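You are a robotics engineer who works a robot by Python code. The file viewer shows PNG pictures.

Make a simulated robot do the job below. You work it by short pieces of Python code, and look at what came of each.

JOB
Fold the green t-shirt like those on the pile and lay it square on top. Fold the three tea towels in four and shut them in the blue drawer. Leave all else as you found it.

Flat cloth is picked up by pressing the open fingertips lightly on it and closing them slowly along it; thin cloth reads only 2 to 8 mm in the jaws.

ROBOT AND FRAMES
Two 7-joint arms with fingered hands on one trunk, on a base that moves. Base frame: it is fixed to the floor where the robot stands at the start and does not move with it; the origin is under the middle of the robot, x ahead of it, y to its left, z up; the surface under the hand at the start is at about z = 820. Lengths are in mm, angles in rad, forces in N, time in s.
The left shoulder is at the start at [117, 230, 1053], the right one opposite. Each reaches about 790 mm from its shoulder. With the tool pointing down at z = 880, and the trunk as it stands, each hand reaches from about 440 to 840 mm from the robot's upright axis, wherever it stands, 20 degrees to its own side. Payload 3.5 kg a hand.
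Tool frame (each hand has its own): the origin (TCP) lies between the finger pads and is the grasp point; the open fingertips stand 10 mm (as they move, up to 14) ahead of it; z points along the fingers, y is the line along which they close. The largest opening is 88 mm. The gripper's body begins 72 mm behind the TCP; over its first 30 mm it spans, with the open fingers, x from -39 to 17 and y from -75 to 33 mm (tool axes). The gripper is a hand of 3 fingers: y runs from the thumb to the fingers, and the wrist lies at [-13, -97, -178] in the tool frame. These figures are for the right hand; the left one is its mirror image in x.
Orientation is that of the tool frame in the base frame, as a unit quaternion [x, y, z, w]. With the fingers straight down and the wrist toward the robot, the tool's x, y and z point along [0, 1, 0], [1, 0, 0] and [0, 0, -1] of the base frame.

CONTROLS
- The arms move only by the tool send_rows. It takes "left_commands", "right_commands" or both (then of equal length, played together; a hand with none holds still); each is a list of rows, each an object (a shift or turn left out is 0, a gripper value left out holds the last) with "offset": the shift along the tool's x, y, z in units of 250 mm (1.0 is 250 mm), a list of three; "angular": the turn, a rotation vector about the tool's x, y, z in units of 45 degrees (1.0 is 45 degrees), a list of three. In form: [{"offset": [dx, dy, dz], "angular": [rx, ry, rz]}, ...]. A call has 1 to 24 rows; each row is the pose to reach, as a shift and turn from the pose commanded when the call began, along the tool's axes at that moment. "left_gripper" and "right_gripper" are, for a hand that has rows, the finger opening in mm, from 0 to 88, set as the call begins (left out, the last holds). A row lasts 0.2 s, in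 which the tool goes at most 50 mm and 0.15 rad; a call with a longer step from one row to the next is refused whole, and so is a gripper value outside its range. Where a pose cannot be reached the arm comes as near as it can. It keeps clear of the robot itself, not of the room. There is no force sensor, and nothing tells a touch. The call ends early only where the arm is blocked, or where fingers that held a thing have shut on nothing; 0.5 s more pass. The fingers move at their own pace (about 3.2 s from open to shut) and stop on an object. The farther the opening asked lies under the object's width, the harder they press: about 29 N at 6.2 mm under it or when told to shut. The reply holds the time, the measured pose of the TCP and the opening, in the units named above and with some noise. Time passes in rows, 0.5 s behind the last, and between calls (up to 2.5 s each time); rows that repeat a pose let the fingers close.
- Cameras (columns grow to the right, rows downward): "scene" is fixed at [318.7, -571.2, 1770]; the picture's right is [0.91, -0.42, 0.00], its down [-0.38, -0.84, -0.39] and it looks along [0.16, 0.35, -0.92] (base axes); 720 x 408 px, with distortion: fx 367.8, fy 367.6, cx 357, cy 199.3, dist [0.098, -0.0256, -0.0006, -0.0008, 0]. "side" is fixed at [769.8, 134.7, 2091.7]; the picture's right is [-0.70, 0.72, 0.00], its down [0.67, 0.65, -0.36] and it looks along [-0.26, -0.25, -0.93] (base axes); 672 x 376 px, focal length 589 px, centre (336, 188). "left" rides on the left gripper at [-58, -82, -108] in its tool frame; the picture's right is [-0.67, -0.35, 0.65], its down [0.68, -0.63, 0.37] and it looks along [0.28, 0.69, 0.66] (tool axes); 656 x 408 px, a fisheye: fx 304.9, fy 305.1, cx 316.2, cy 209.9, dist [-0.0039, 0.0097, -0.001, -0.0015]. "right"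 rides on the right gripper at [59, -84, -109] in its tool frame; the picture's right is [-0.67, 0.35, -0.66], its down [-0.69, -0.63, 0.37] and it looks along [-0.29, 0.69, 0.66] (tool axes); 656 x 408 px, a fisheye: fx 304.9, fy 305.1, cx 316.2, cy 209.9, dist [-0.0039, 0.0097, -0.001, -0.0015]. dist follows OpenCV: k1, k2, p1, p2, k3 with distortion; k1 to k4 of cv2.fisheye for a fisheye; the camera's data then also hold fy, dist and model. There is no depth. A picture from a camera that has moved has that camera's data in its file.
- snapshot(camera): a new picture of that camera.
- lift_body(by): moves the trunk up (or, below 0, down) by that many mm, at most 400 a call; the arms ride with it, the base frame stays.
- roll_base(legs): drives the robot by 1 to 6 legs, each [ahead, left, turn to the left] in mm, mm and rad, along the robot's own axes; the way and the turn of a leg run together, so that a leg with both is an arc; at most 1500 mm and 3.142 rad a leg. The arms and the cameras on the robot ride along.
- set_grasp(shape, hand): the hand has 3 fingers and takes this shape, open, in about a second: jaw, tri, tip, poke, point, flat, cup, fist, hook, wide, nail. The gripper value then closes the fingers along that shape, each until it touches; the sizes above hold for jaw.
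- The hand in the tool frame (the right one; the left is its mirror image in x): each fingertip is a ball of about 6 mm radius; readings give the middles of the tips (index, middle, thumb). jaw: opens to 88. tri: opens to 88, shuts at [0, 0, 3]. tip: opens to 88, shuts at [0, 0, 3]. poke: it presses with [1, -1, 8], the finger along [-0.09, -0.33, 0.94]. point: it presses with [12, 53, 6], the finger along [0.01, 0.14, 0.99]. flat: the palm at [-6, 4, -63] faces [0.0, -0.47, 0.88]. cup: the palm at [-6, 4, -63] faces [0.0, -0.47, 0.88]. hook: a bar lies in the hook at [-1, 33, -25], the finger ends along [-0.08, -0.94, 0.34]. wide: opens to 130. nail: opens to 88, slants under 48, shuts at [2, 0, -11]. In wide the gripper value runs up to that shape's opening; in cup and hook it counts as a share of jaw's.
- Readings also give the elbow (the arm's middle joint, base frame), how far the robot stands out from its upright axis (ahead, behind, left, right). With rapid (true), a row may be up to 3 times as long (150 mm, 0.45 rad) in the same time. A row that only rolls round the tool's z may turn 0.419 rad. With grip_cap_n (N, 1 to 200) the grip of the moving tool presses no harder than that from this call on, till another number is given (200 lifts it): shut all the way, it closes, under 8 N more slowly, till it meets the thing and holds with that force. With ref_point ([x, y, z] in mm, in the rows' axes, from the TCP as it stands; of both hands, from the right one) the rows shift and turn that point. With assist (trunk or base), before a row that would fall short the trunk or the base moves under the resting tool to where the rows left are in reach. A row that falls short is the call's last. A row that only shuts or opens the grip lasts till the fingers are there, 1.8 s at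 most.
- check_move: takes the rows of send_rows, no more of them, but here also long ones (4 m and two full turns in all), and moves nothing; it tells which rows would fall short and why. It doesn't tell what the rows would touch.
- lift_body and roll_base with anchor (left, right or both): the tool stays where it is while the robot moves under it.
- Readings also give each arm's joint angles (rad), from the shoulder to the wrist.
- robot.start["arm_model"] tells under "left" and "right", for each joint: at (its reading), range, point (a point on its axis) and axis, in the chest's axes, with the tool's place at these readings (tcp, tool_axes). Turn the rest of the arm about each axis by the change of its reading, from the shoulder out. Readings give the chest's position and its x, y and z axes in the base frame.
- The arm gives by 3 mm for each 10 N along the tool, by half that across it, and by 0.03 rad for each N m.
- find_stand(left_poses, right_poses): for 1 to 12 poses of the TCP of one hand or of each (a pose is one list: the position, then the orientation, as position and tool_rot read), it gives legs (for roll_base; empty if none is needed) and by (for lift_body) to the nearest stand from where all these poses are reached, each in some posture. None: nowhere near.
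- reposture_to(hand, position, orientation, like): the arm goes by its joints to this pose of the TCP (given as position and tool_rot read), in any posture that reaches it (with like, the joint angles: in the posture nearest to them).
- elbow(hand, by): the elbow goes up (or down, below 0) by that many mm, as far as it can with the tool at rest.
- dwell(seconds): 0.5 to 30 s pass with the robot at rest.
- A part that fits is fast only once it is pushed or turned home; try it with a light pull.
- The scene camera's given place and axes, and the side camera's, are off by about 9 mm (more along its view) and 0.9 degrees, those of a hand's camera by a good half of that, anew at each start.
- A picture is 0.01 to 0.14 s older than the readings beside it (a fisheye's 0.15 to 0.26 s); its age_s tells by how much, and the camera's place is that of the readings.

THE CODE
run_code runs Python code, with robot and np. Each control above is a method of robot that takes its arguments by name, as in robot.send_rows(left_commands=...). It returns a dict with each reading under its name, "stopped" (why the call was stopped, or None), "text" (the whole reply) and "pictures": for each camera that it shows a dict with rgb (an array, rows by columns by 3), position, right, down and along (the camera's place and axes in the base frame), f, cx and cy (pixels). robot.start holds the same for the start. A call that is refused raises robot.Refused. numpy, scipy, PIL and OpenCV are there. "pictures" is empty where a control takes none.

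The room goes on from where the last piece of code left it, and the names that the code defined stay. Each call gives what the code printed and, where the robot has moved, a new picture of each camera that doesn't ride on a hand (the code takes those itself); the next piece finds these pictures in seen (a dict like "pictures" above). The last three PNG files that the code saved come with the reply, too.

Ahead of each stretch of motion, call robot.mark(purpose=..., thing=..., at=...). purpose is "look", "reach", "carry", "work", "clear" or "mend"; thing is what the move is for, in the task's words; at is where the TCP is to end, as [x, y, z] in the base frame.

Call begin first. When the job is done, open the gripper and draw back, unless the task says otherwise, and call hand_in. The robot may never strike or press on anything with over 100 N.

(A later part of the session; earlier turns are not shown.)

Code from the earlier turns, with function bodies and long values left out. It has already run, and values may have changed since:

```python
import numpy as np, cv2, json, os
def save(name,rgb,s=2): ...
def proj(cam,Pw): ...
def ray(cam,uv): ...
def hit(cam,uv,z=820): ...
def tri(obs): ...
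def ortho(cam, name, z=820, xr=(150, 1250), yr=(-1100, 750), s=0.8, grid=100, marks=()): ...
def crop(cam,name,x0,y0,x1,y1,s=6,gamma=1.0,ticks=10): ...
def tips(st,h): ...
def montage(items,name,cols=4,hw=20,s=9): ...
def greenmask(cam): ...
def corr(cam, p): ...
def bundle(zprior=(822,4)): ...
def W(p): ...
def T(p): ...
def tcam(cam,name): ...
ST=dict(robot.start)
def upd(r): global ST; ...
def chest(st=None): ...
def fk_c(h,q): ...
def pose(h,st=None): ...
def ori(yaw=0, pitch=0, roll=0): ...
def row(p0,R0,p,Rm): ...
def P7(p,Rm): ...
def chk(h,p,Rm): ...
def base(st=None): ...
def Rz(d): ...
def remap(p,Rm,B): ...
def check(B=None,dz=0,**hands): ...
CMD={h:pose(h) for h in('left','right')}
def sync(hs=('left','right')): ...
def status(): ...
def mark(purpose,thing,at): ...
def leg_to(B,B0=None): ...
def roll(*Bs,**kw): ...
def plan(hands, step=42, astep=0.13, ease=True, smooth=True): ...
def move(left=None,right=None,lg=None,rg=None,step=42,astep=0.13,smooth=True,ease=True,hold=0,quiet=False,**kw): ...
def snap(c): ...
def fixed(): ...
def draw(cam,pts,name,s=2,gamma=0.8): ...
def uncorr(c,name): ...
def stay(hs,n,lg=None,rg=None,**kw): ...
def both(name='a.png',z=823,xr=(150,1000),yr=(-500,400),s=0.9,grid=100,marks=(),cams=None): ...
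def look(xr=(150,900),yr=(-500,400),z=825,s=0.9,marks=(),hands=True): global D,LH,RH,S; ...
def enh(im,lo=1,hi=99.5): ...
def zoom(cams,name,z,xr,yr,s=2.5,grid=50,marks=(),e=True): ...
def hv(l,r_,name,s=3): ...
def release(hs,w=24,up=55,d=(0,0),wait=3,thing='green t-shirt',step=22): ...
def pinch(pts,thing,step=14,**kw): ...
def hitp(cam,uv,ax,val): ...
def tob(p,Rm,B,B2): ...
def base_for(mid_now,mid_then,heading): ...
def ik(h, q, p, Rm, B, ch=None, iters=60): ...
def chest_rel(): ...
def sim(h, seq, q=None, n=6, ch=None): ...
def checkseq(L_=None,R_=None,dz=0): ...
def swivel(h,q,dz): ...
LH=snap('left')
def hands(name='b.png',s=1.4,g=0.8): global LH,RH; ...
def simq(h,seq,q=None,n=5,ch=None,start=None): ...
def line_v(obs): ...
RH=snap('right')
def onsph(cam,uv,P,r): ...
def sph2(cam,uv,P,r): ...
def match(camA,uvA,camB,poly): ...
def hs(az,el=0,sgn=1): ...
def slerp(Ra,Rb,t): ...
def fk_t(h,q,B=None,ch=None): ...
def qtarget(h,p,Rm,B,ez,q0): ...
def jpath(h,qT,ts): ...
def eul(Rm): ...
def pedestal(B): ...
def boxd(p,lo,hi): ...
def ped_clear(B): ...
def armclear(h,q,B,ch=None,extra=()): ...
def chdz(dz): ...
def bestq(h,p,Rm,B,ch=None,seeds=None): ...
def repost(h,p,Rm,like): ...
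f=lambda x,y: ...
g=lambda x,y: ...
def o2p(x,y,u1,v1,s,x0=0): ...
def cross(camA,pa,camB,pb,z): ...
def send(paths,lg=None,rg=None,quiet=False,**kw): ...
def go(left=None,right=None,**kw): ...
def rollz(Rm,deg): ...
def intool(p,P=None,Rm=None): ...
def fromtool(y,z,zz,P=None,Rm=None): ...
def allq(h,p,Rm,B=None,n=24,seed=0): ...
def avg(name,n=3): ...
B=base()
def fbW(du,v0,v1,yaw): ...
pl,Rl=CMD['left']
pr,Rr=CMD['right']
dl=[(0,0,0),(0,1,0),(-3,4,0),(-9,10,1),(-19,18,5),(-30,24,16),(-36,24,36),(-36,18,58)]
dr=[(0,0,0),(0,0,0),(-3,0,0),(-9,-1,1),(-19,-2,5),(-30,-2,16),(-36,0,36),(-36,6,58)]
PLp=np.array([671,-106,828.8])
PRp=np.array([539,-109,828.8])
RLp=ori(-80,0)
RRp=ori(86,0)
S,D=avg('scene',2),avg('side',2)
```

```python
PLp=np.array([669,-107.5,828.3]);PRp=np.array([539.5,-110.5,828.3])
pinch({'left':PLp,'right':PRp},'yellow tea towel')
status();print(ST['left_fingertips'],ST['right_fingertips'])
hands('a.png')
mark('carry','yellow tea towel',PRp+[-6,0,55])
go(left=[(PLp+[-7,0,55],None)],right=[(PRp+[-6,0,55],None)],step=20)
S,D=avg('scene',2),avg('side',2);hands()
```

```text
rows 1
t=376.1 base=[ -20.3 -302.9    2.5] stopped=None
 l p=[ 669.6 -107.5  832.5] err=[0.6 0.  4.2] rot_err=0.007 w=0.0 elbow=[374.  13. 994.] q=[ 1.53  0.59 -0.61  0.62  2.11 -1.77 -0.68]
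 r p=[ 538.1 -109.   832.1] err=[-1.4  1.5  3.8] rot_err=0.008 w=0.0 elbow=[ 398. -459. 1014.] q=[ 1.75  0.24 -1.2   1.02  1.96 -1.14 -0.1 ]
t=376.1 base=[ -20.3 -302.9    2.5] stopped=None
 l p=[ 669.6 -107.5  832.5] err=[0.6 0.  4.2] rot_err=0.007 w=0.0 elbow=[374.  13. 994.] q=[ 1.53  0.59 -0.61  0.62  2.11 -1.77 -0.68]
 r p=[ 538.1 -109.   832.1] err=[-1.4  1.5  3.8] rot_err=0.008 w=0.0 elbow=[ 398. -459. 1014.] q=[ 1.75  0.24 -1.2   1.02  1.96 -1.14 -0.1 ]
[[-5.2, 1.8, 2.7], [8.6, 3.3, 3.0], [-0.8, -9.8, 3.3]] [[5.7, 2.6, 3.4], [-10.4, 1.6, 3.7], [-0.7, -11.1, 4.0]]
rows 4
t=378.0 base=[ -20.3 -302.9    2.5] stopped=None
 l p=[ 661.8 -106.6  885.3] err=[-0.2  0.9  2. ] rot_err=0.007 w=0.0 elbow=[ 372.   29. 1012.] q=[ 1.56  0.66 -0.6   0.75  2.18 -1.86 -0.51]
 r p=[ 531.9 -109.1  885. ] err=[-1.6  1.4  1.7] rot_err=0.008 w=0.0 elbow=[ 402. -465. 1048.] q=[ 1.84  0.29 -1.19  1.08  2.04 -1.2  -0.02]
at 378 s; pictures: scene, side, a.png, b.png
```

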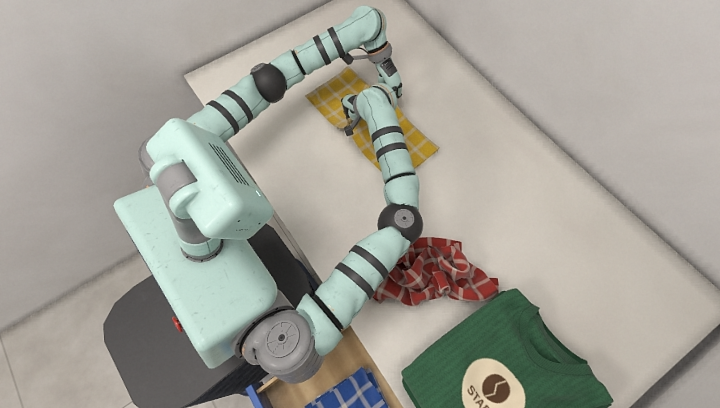

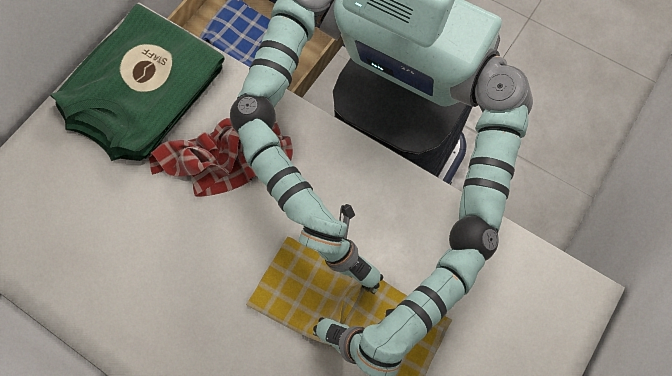

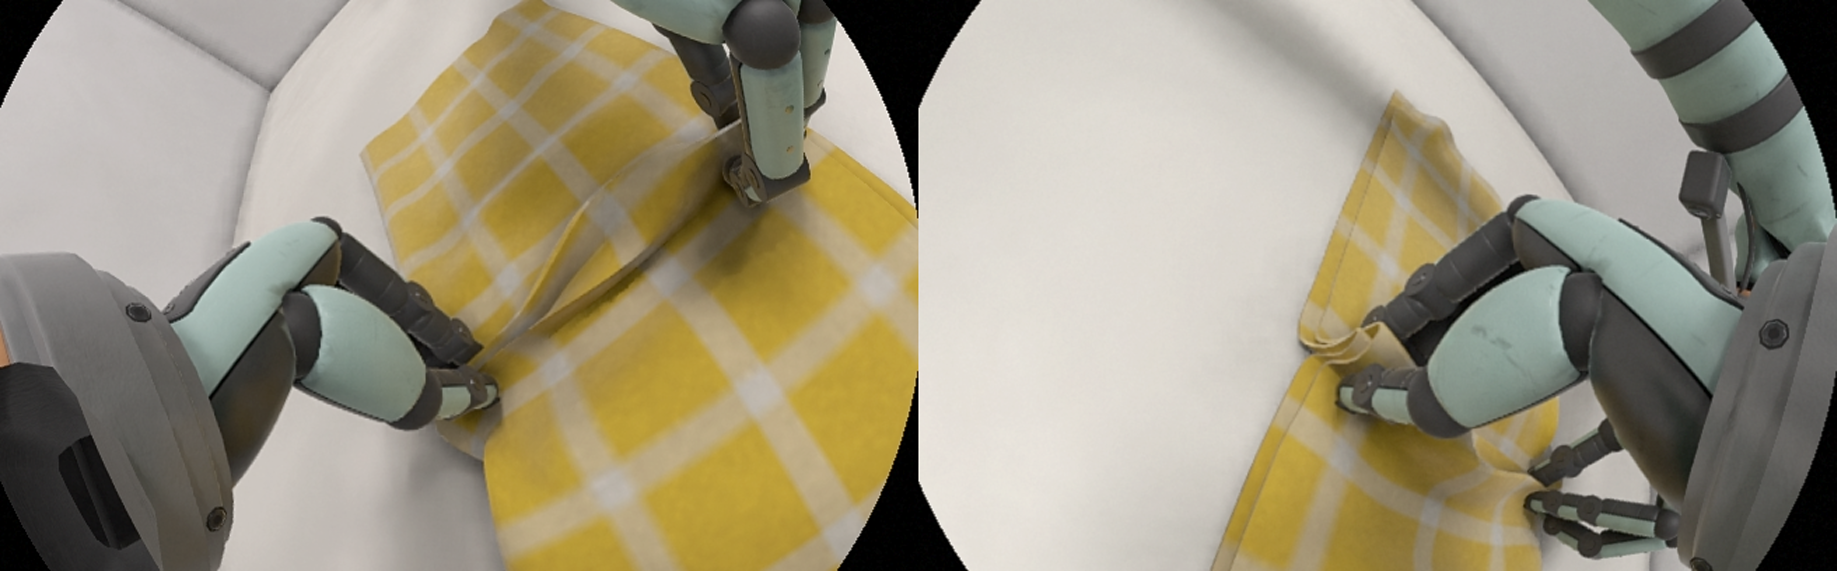

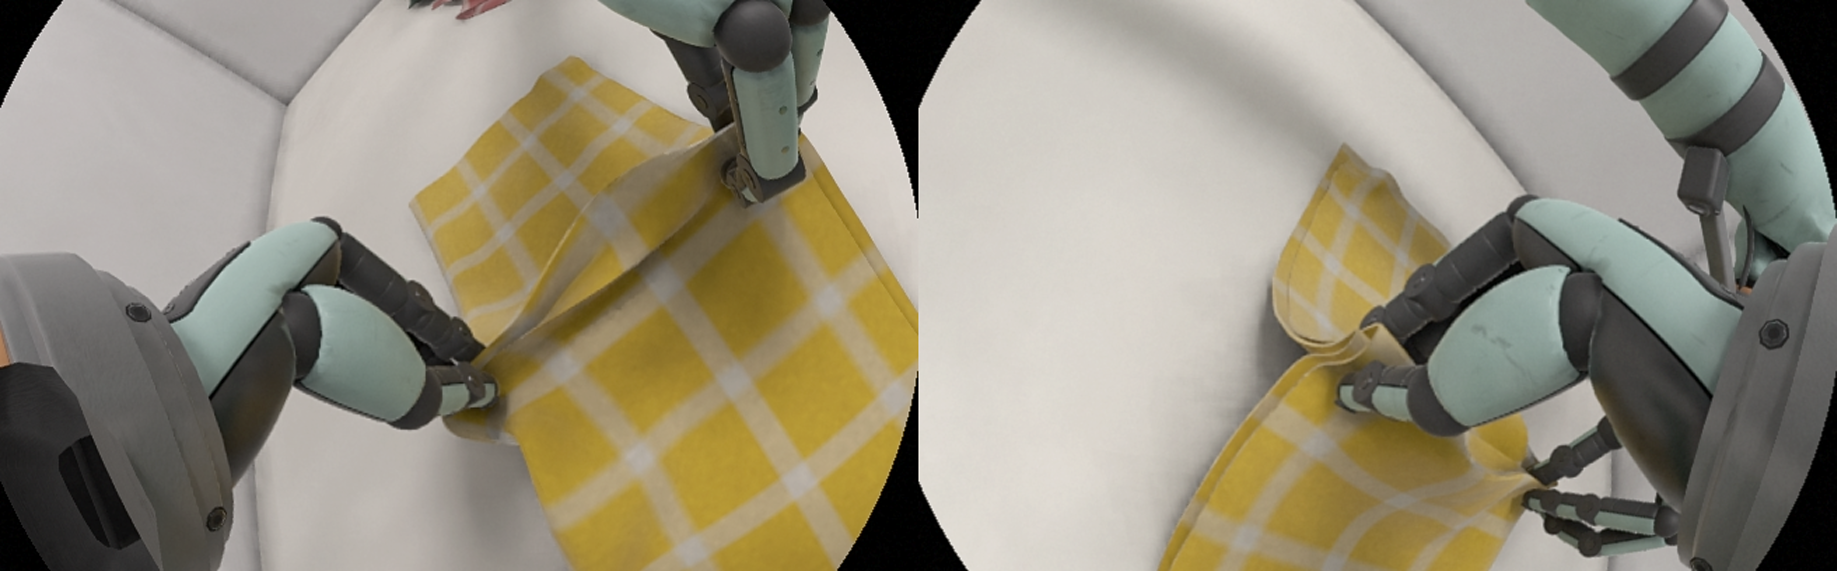

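```python
B=base();B1=np.array([-190,-275,-5.]);B2=np.array([-250,-305,-45.])
RLd=ori(-72,0,14);RRd=ori(68,0)
pl,Rl=tob(np.array([168,-575,1110.]),RLd,B2,B);pr,Rr=tob(np.array([37,-575,1110.]),RRd,B2,B);print(pl,pr,eul(Rl),eul(Rr))
def pair(c,ang,d=131):
    a=np.radians(ang);e=np.array([np.cos(a),np.sin(a),0]);c=np.array(c,float);return c+e*d/2,c-e*d/2
a3,b3=pair((490,-150,1108),22)
WL=[(np.array([655,-107.5,950.]),ori(-80,0)),(np.array([622,-108,1062.]),ori(-78,0,2)),(a3,slerp(ori(-78,0,2),Rl,.46)),(pl,Rl)]
WR=[(np.array([524,-110.5,950.]),ori(86,0)),(np.array([491,-111,1062.]),ori(84,0)),(b3,slerp(ori(84,0),Rr,.46)),(pr,Rr)]
lay=[(-602,1038),(-612,972),(-702,876),(-782,798),(-841,751),(-850,736)]
LL=[(B2,np.array([171,v,z],float),RLd) for v,z in lay];LR=[(B2,np.array([40,v,z],float),RRd) for v,z in lay]
sim('left',[(B,p,R_) for p,R_ in WL]+LL,n=3);sim('right',[(B,p,R_) for p,R_ in WR]+LR,n=3)
print(check(left=WL,right=WR))
print([ped_clear(B+(B1-B)*t) for t in (0,.5,1)],[ped_clear(B1+(B2-B1)*t) for t in (.3,.6,1)])
```

```text
[ 461.18930154 -177.34405625 1110.        ] [ 372.63808871 -273.88255999 1110.        ] [-25.   0.  14.] [115.   0.   0.]
l [ 655. -108.  950.] e=0 elbow [ 377.   26. 1048.] v 26..27 zmin 1024 wrist [ 651.   -5. 1131.] [ 1.68  0.68 -0.6   0.7   2.28 -2.   -0.41]
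l [ 622. -108. 1062.] e=0 elbow [ 366.   47. 1098.] v 38..47 zmin 1061 wrist [ 608.   -7. 1243.] [ 1.82  0.81 -0.62  0.87  2.44 -2.14 -0.11]
l [ 551. -125. 1108.] e=0 elbow [ 326.  111. 1118.] v 78..111 zmin 1095 wrist [ 485.  -54. 1291.] [ 1.82  1.07 -0.7   1.53  2.27 -1.92  0.54]
l [ 461. -177. 1110.] e=0 elbow [ 302.  101. 1190.] v 101..118 zmin 1134 wrist [ 356. -163. 1289.] [ 2.16  1.13 -1.02  1.99  2.21 -2.03  1.5 ]
l [ 171. -602. 1038.] e=0 elbow [ 278. -292. 1149.] v -292..-277 zmin 1149 wrist [ 110. -515. 1217.] [ 1.99  1.06 -1.05  2.06  1.98 -1.94  1.52]
l [ 171. -612.  972.] e=0 elbow [ 286. -301. 1109.] v -301..-295 zmin 1109 wrist [ 110. -525. 1151.] [ 1.84  1.02 -1.09  2.13  1.78 -1.88  1.56]
l [ 171. -702.  876.] e=0 elbow [ 263. -372. 1035.] v -372..-327 zmin 1035 wrist [ 110. -615. 1055.] [ 1.68  0.72 -1.17  1.81  1.42 -1.74  1.45]
l [ 171. -782.  798.] e=0 elbow [ 215. -427.  987.] v -427..-391 zmin 987 wrist [ 110. -695.  977.] [ 1.61  0.44 -1.22  1.38  1.18 -1.5   1.25]
l [ 171. -841.  751.] e=0 elbow [ 153. -473.  971.] v -473..-442 zmin 971 wrist [ 110. -754.  930.] [ 1.63  0.18 -1.25  0.89  1.08 -1.24  1.02]
l [ 171. -850.  736.] e=0 elbow [ 135. -481.  966.] v -481..-475 zmin 966 wrist [ 110. -763.  915.] [ 1.63  0.11 -1.26  0.76  1.07 -1.16  0.96]
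r [ 524. -110.  950.] e=0 elbow [ 402. -466. 1085.] v -466..-466 zmin 1059 wrist [ 528. -212. 1131.] [ 1.95  0.34 -1.15  1.09  2.15 -1.31  0.05]
r [ 491. -111. 1062.] e=0 elbow [ 387. -465. 1153.] v -468..-465 zmin 1108 wrist [ 492. -212. 1243.] [ 2.16  0.39 -1.11  1.1   2.31 -1.46  0.23]
r [ 429. -175. 1108.] e=0 elbow [ 388. -525. 1169.] v -525..-487 zmin 1159 wrist [ 455. -273. 1289.] [ 2.15  0.59 -1.    1.38  2.53 -1.62  0.2 ]
r [ 373. -274. 1110.] e=0 elbow [ 382. -609. 1154.] v -609..-555 zmin 1154 wrist [ 426. -360. 1291.] [ 2.03  0.85 -0.87  1.7   2.81 -1.75  0.08]
r [  40. -602. 1038.] e=0 elbow [-217. -828. 1103.] v -828..-816 zmin 1103 wrist [  13. -700. 1219.] [ 1.83  0.88 -0.87  1.81  2.67 -1.68 -0.02]
r [  40. -612.  972.] e=0 elbow [-227. -837. 1059.] v -837..-832 zmin 1059 wrist [  13. -710. 1153.] [ 1.67  0.88 -0.88  1.89  2.52 -1.61 -0.09]
r [  40. -702.  876.] e=0 elbow [-265. -845.  998.] v -845..-842 zmin 998 wrist [  13. -800. 1057.] [ 1.42  0.92 -0.87  1.73  2.44 -1.67 -0.41]
r [  40. -782.  798.] e=0 elbow [-271. -838.  961.] v -843..-838 zmin 961 wrist [  13. -880.  979.] [ 1.29  0.88 -0.86  1.43  2.42 -1.74 -0.71]
r [  40. -841.  751.] e=0 elbow [-252. -828.  946.] v -835..-828 zmin 946 wrist [  13. -939.  932.] [ 1.28  0.79 -0.85  1.1   2.42 -1.83 -0.94]
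r [  40. -850.  736.] e=0 elbow [-246. -824.  941.] v -827..-824 zmin 941 wrist [  13. -948.  917.] [ 1.28  0.76 -0.85  1.02  2.4  -1.83 -1.  ]
every row is in reach
[np.float64(32.4316728992375), np.float64(60.46060599104095), np.float64(64.21673484623233)] [np.float64(44.89690536001516), np.float64(50.19230160650111), np.float64(77.16736655126289)]
at 378 s; pictures: scene, side
```

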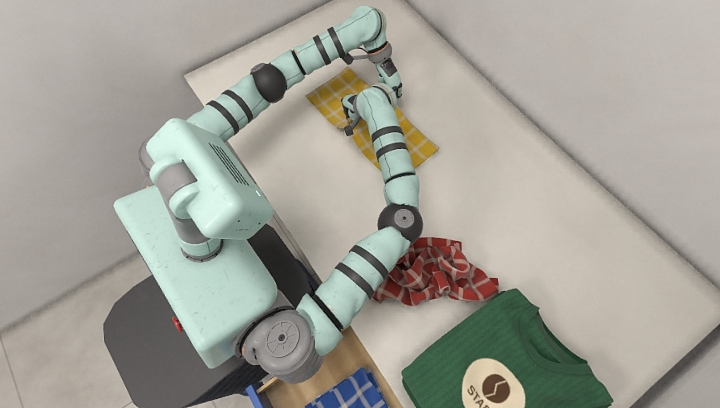

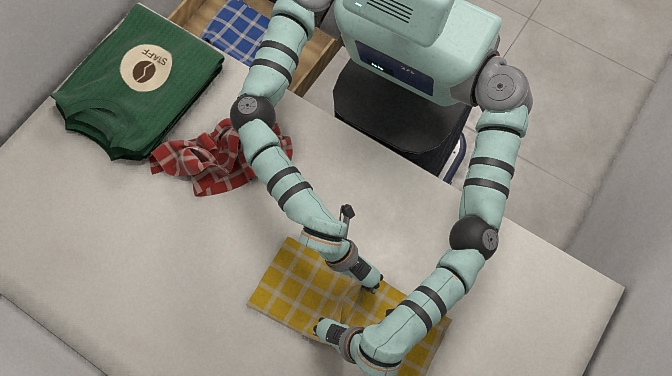

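```python
RRd=ori(66,0);pr,Rr=tob(np.array([37,-575,1110.]),RRd,B2,B)
WR[2]=(b3,slerp(ori(84,0),Rr,.46));WR[3]=(pr,Rr)
mark('carry','yellow tea towel',pr)
go(left=WL,right=WR,step=30,astep=0.1)
S,D=avg('scene',2),avg('side',2);hands()
```

```text
rows 17
t=382.0 base=[ -20.3 -302.9    2.5] stopped=None
 l p=[ 457.8 -178.4 1111.1] err=[-3.3 -1.1  1.1] rot_err=0.003 w=0.0 elbow=[ 299.   98. 1192.] q=[ 2.16  1.13 -1.02  2.    2.22 -2.03  1.5 ]
 r p=[ 370.  -273.6 1111. ] err=[-2.6  0.3  1. ] rot_err=0.003 w=0.0 elbow=[ 380. -609. 1157.] q=[ 2.04  0.84 -0.87  1.72  2.78 -1.72  0.12]
at 383 s; pictures: scene, side, b.png
```

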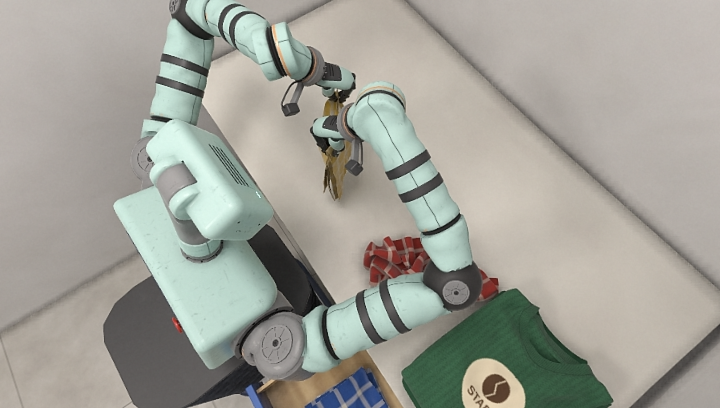

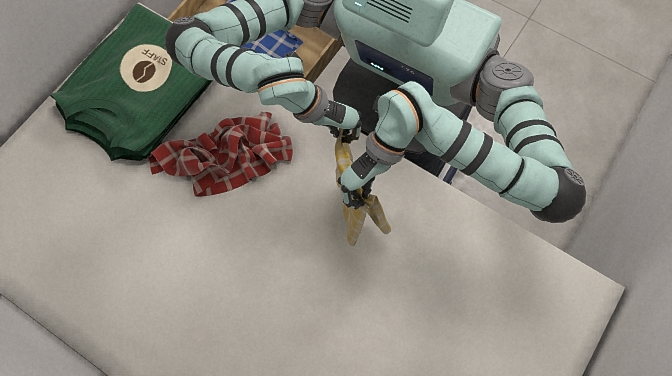

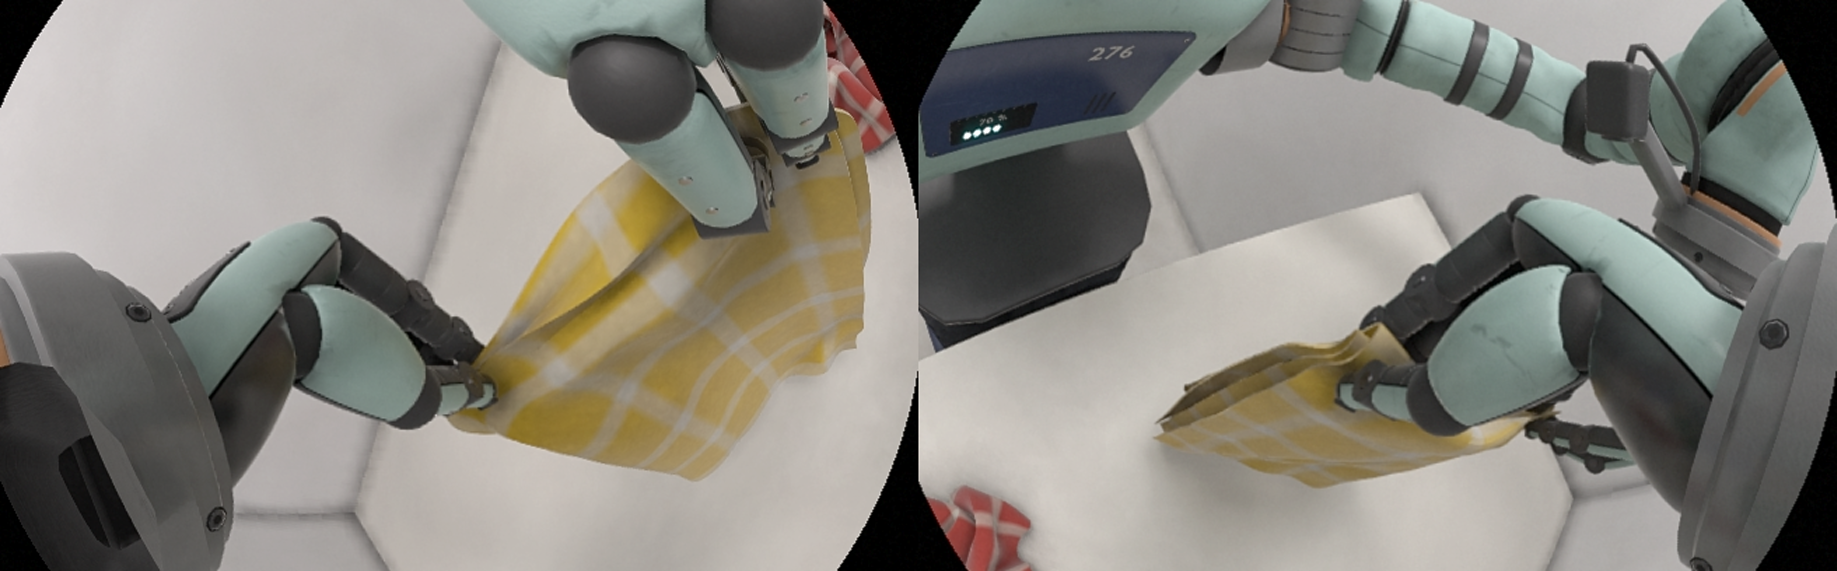

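```python
mark('carry','yellow tea towel',(37,-575,1110))
roll(B1,B2)
S,D=avg('scene',2),avg('side',2);hands()
zoom([S,D],'c.png',715,(-80,320),(-980,-500),s=2,e=False)
```

```text
t=386.2 base=[-246.3 -305.4  -44.2] stopped=None
 l p=[ 173.1 -566.2 1111.2] err=[0. 0. 0.] rot_err=0.000 w=0.0 elbow=[ 265. -261. 1192.] q=[ 2.16  1.13 -1.02  2.    2.21 -2.03  1.5 ]
 r p=[  43.1 -567.9 1111.2] err=[0. 0. 0.] rot_err=0.000 w=0.0 elbow=[-192. -806. 1157.] q=[ 2.04  0.84 -0.87  1.72  2.78 -1.72  0.12]
at 387 s; pictures: scene, side, b.png, c.png
```

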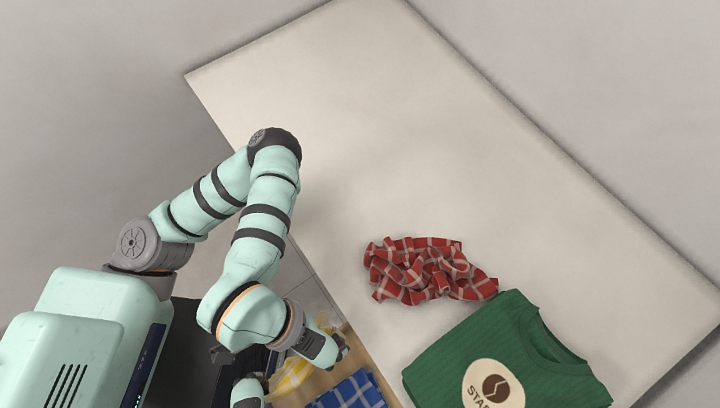

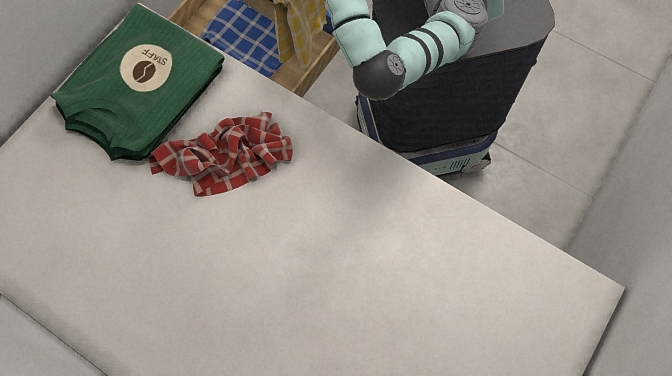

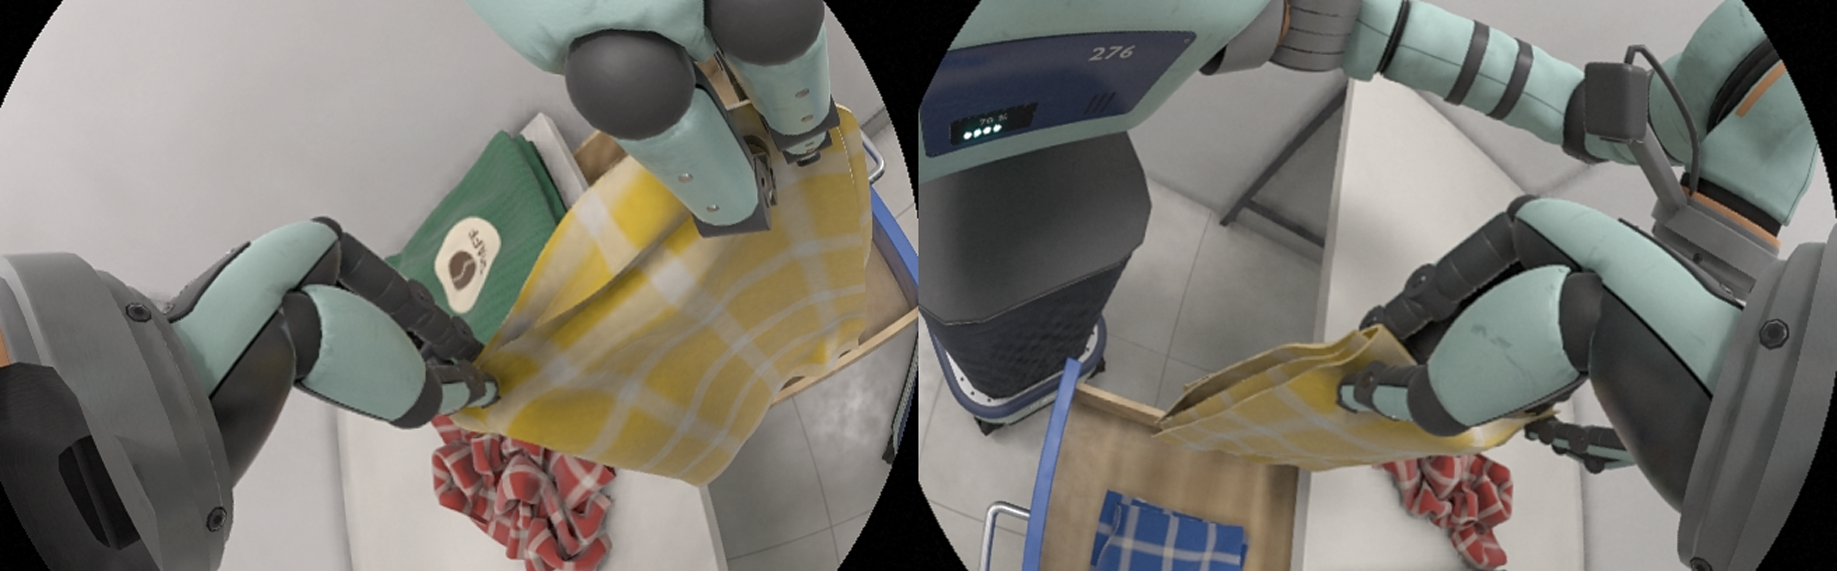

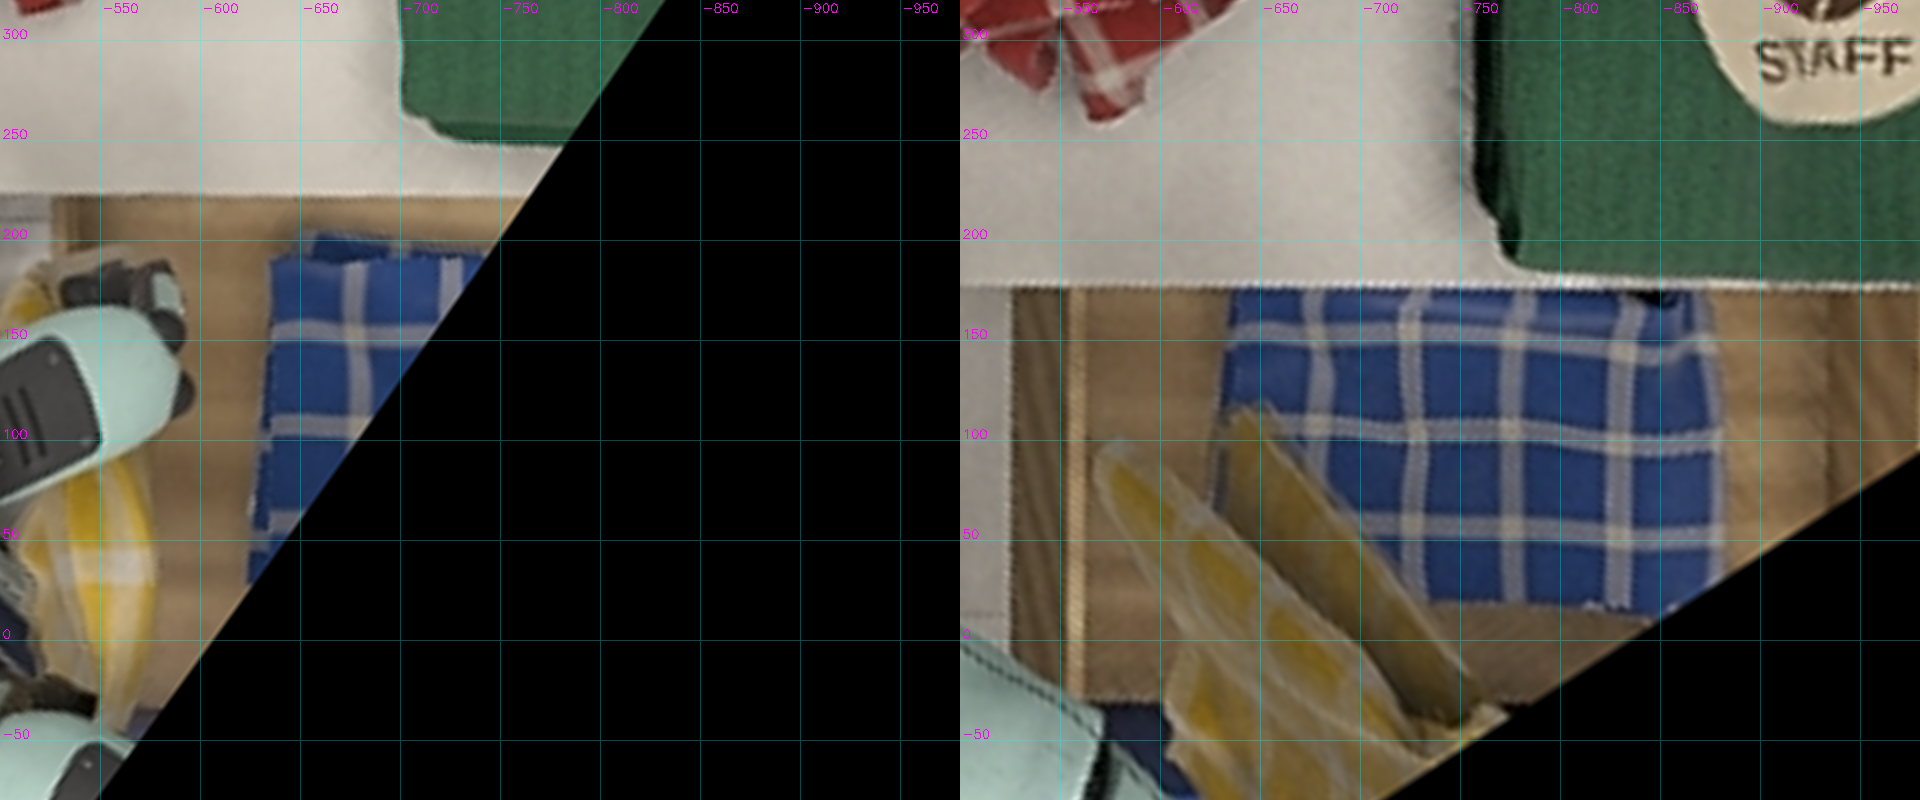

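```python
lay=[(-608,1040),(-628,950),(-714,878),(-787,804),(-834,758),(-849,738)]
WL=[(np.array([172,v,z],float),RLd) for v,z in lay];WR=[(np.array([41,v,z],float),RRd) for v,z in lay]
print(check(left=WL,right=WR))
mark('carry','yellow tea towel',WR[-1][0])
go(left=WL,right=WR,step=26)
S,D=avg('scene',2),avg('side',2);hands()
zoom([S,D],'c.png',722,(-80,320),(-980,-500),s=2,e=False)
```

```text
every row is in reach
rows 20
t=391.7 base=[-246.3 -305.4  -44.2] stopped=None
 l p=[ 171.5 -850.5  739. ] err=[-0.5 -1.5  1. ] rot_err=0.004 w=0.0 elbow=[ 125. -483.  969.] q=[ 1.65  0.06 -1.25  0.69  1.07 -1.14  0.92]
 r p=[  41.  -849.3  738.9] err=[-0.  -0.3  0.9] rot_err=0.006 w=0.0 elbow=[-253. -830.  940.] q=[ 1.24  0.81 -0.83  1.12  2.39 -1.78 -0.94]
at 392 s; pictures: scene, side, b.png, c.png
```

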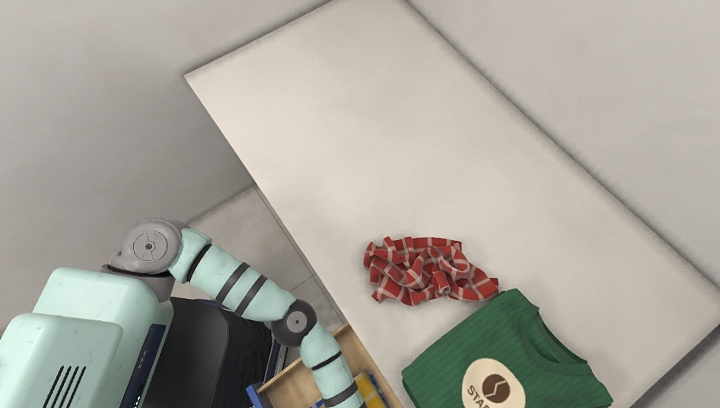

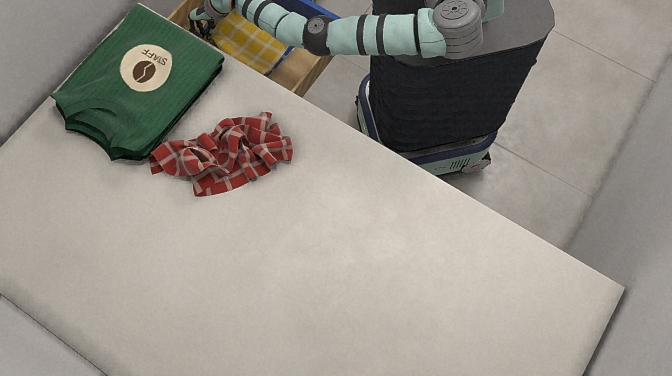

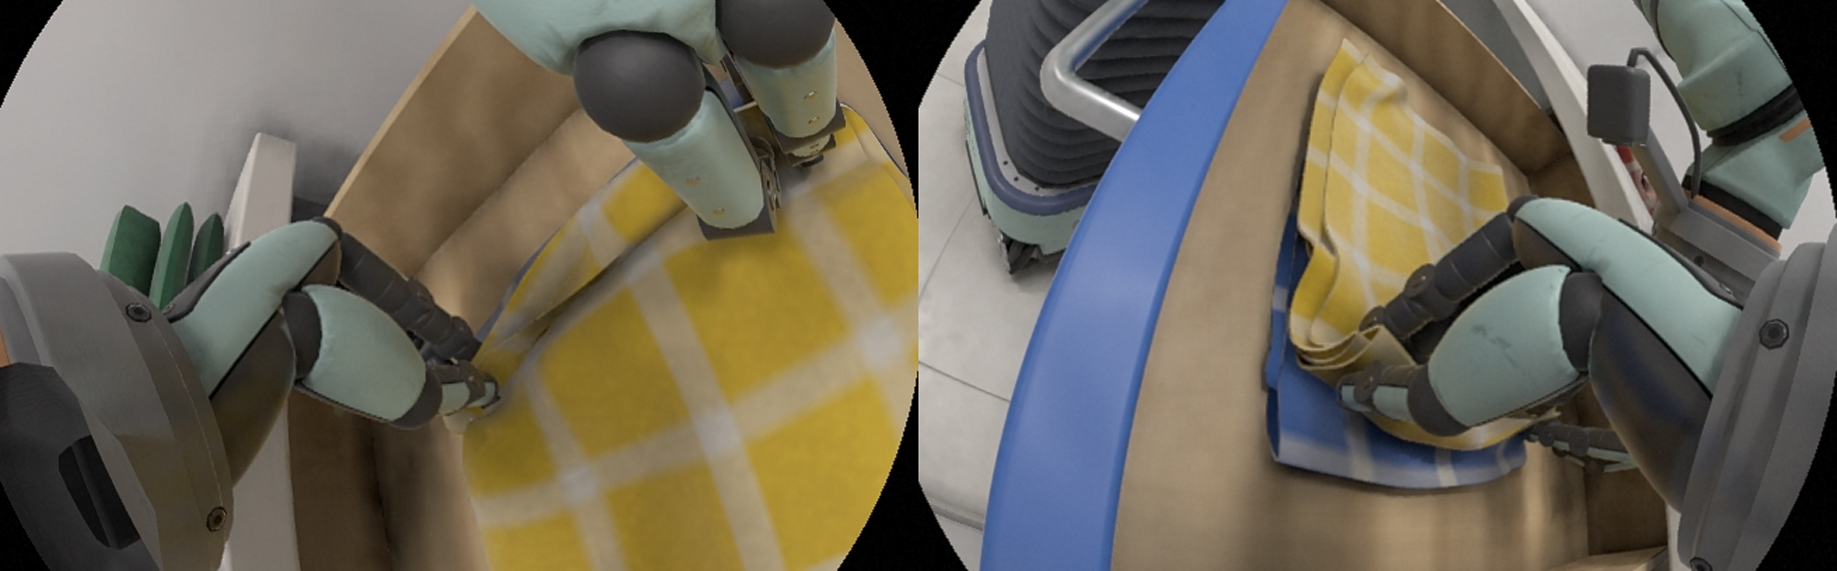

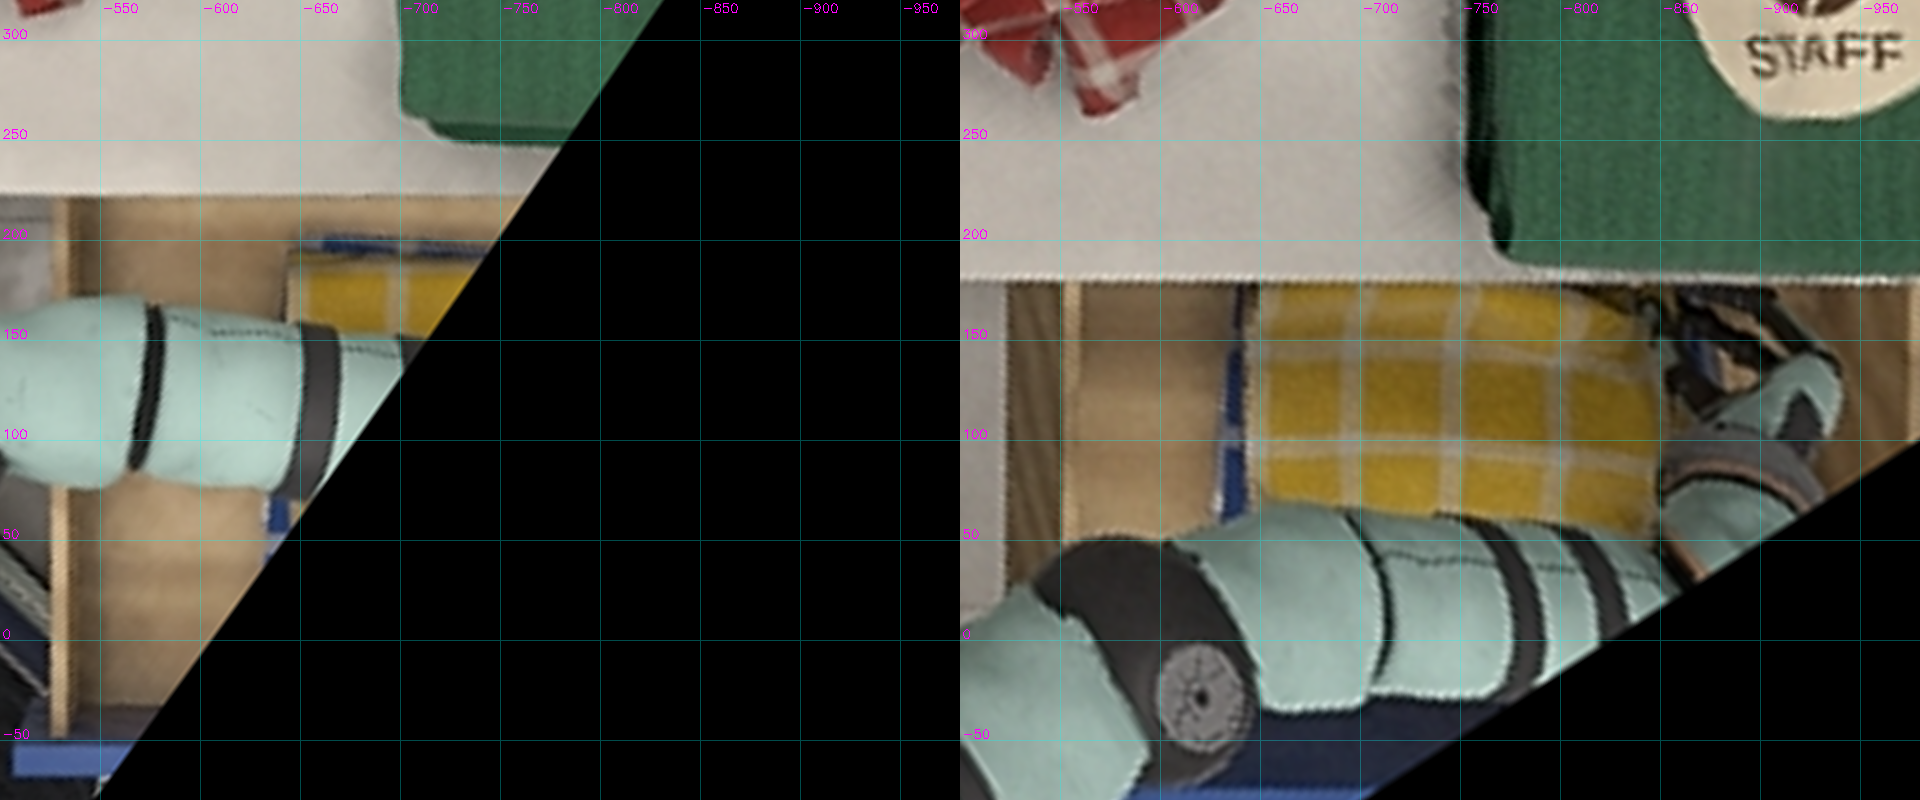

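```python
pl,Rl=CMD['left'];pr,Rr=CMD['right']
ds=np.array([(0,0,0),(0,-1,0),(0,-4,1),(0,-11,4),(0,-20,11),(0,-27,24),(-2,-28,45),(-6,-20,75),(-10,-6,108),(-12,6,135)],float)
pit=[0,0,1,3,5,7,8,8,7,6]
PL_=[(pl+d,ori(-72,p,14)) for d,p in zip(ds,pit)];PR_=[(pr+d*[-0.5,1,1],Rr) for d in ds]
c=check(left=PL_,right=PR_);print(c)
if 'every row' in c:
    mark('clear','yellow tea towel',PR_[-1][0])
    send({'left':PL_,'right':PR_},lg=28,rg=28)
    S,D=avg('scene',2),avg('side',2);hands()
    zoom([LH,RH,D],'c.png',724,(-40,240),(-940,-600),s=1.9,e=False)
```

```text
every row is in reach
rows 10
t=396.0 base=[-246.3 -305.4  -44.2] stopped=None
 l p=[ 161.6 -843.1  873.1] err=[ 1.6 -0.1  0.1] rot_err=0.001 w=29.7 elbow=[ 177. -464. 1027.] q=[ 1.78  0.28 -1.17  1.13  1.18 -1.44  1.16]
 r p=[  48.5 -841.8  873.2] err=[1.5 1.2 0.2] rot_err=0.005 w=29.1 elbow=[-253. -847. 1008.] q=[ 1.45  0.93 -0.84  1.25  2.61 -1.95 -0.65]
at 396 s; pictures: scene, side, b.png, c.png
```

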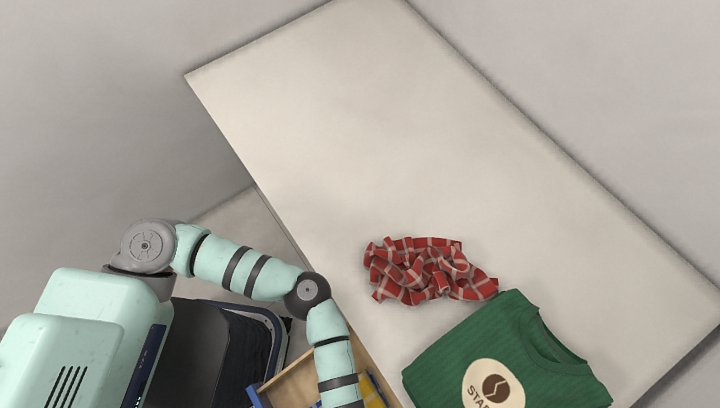

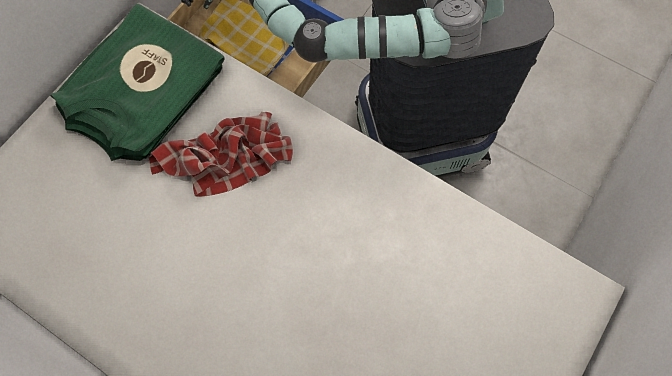

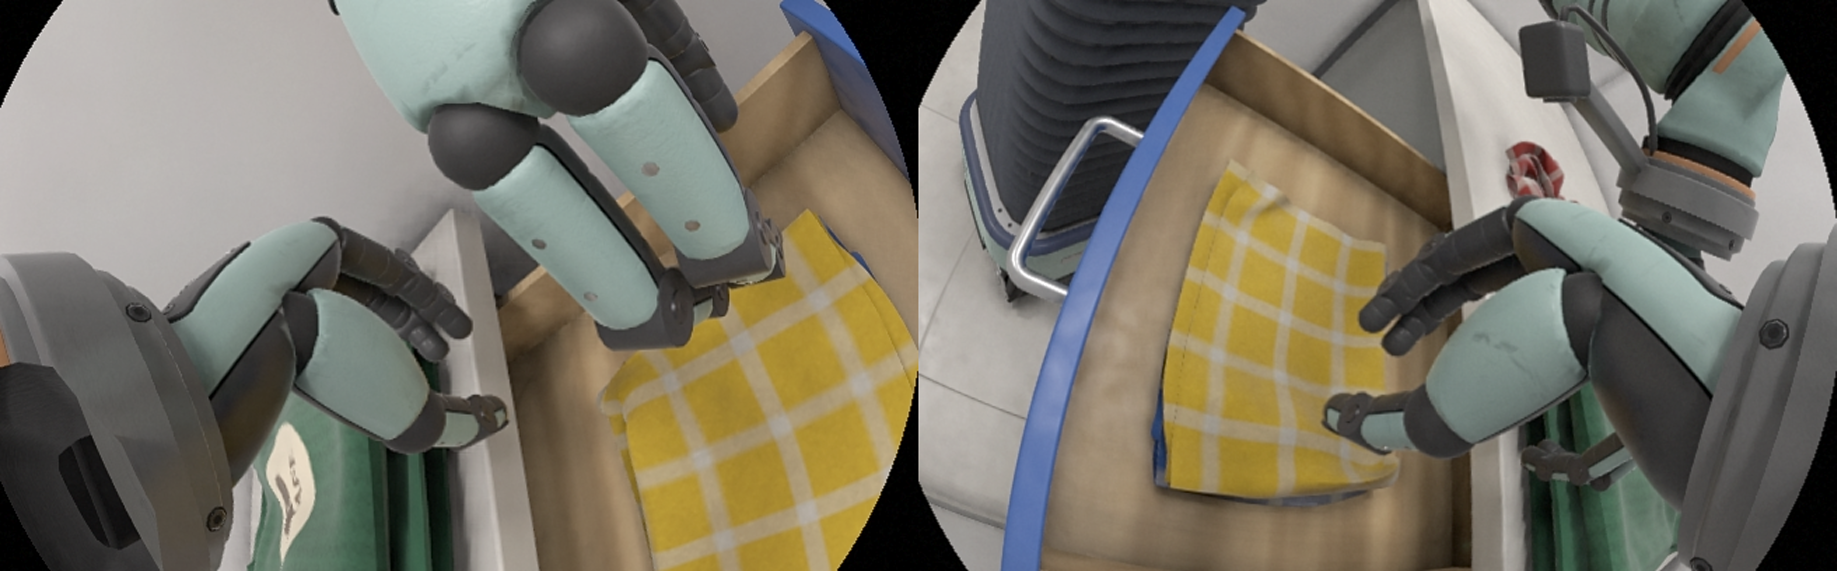

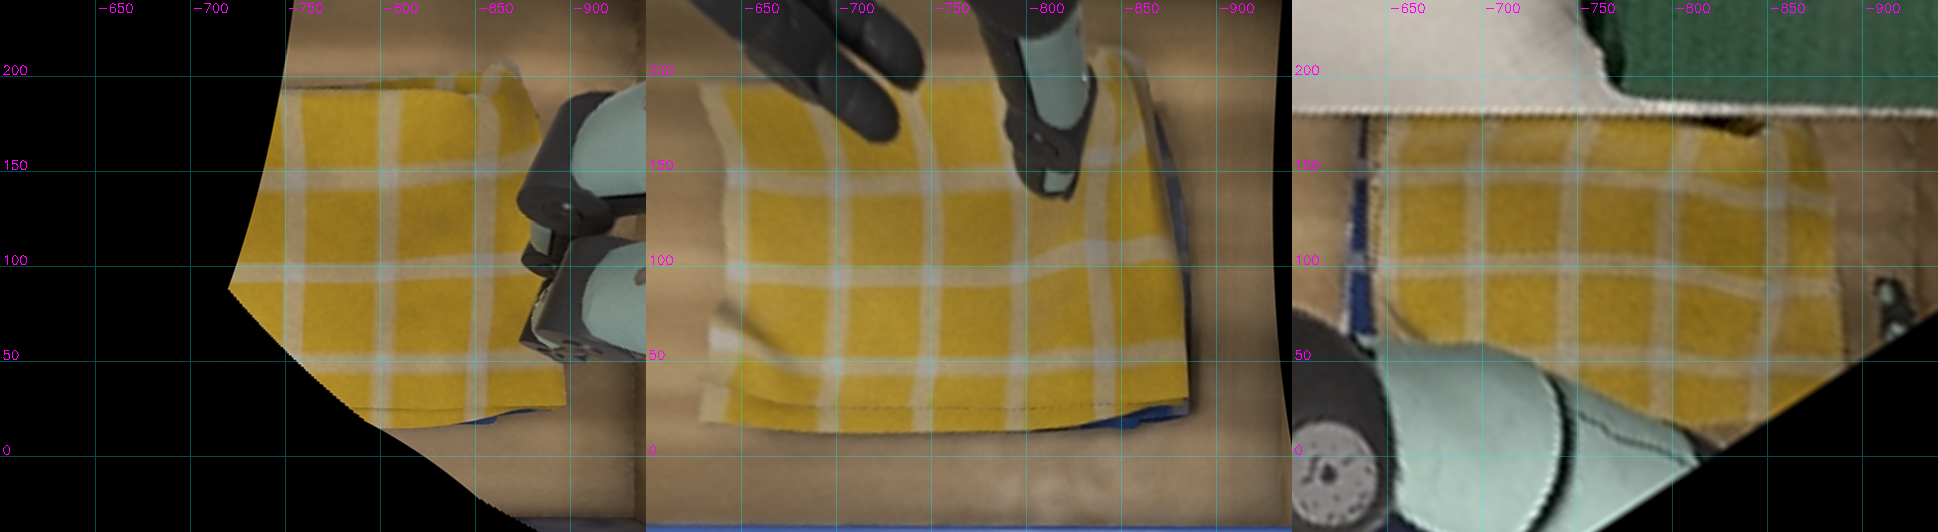

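```python
S,D=avg('scene',8),avg('side',8)
crop(S,'s.png',355,225,510,315,s=11,gamma=0.7)
crop(D,'d.png',140,102,302,205,s=11,gamma=0.7)
zoom([S,D],'c.png',845,(270,620),(-730,-380),s=2.7,e=True)
```

```text
at 396 s; pictures: s.png, d.png, c.png
```

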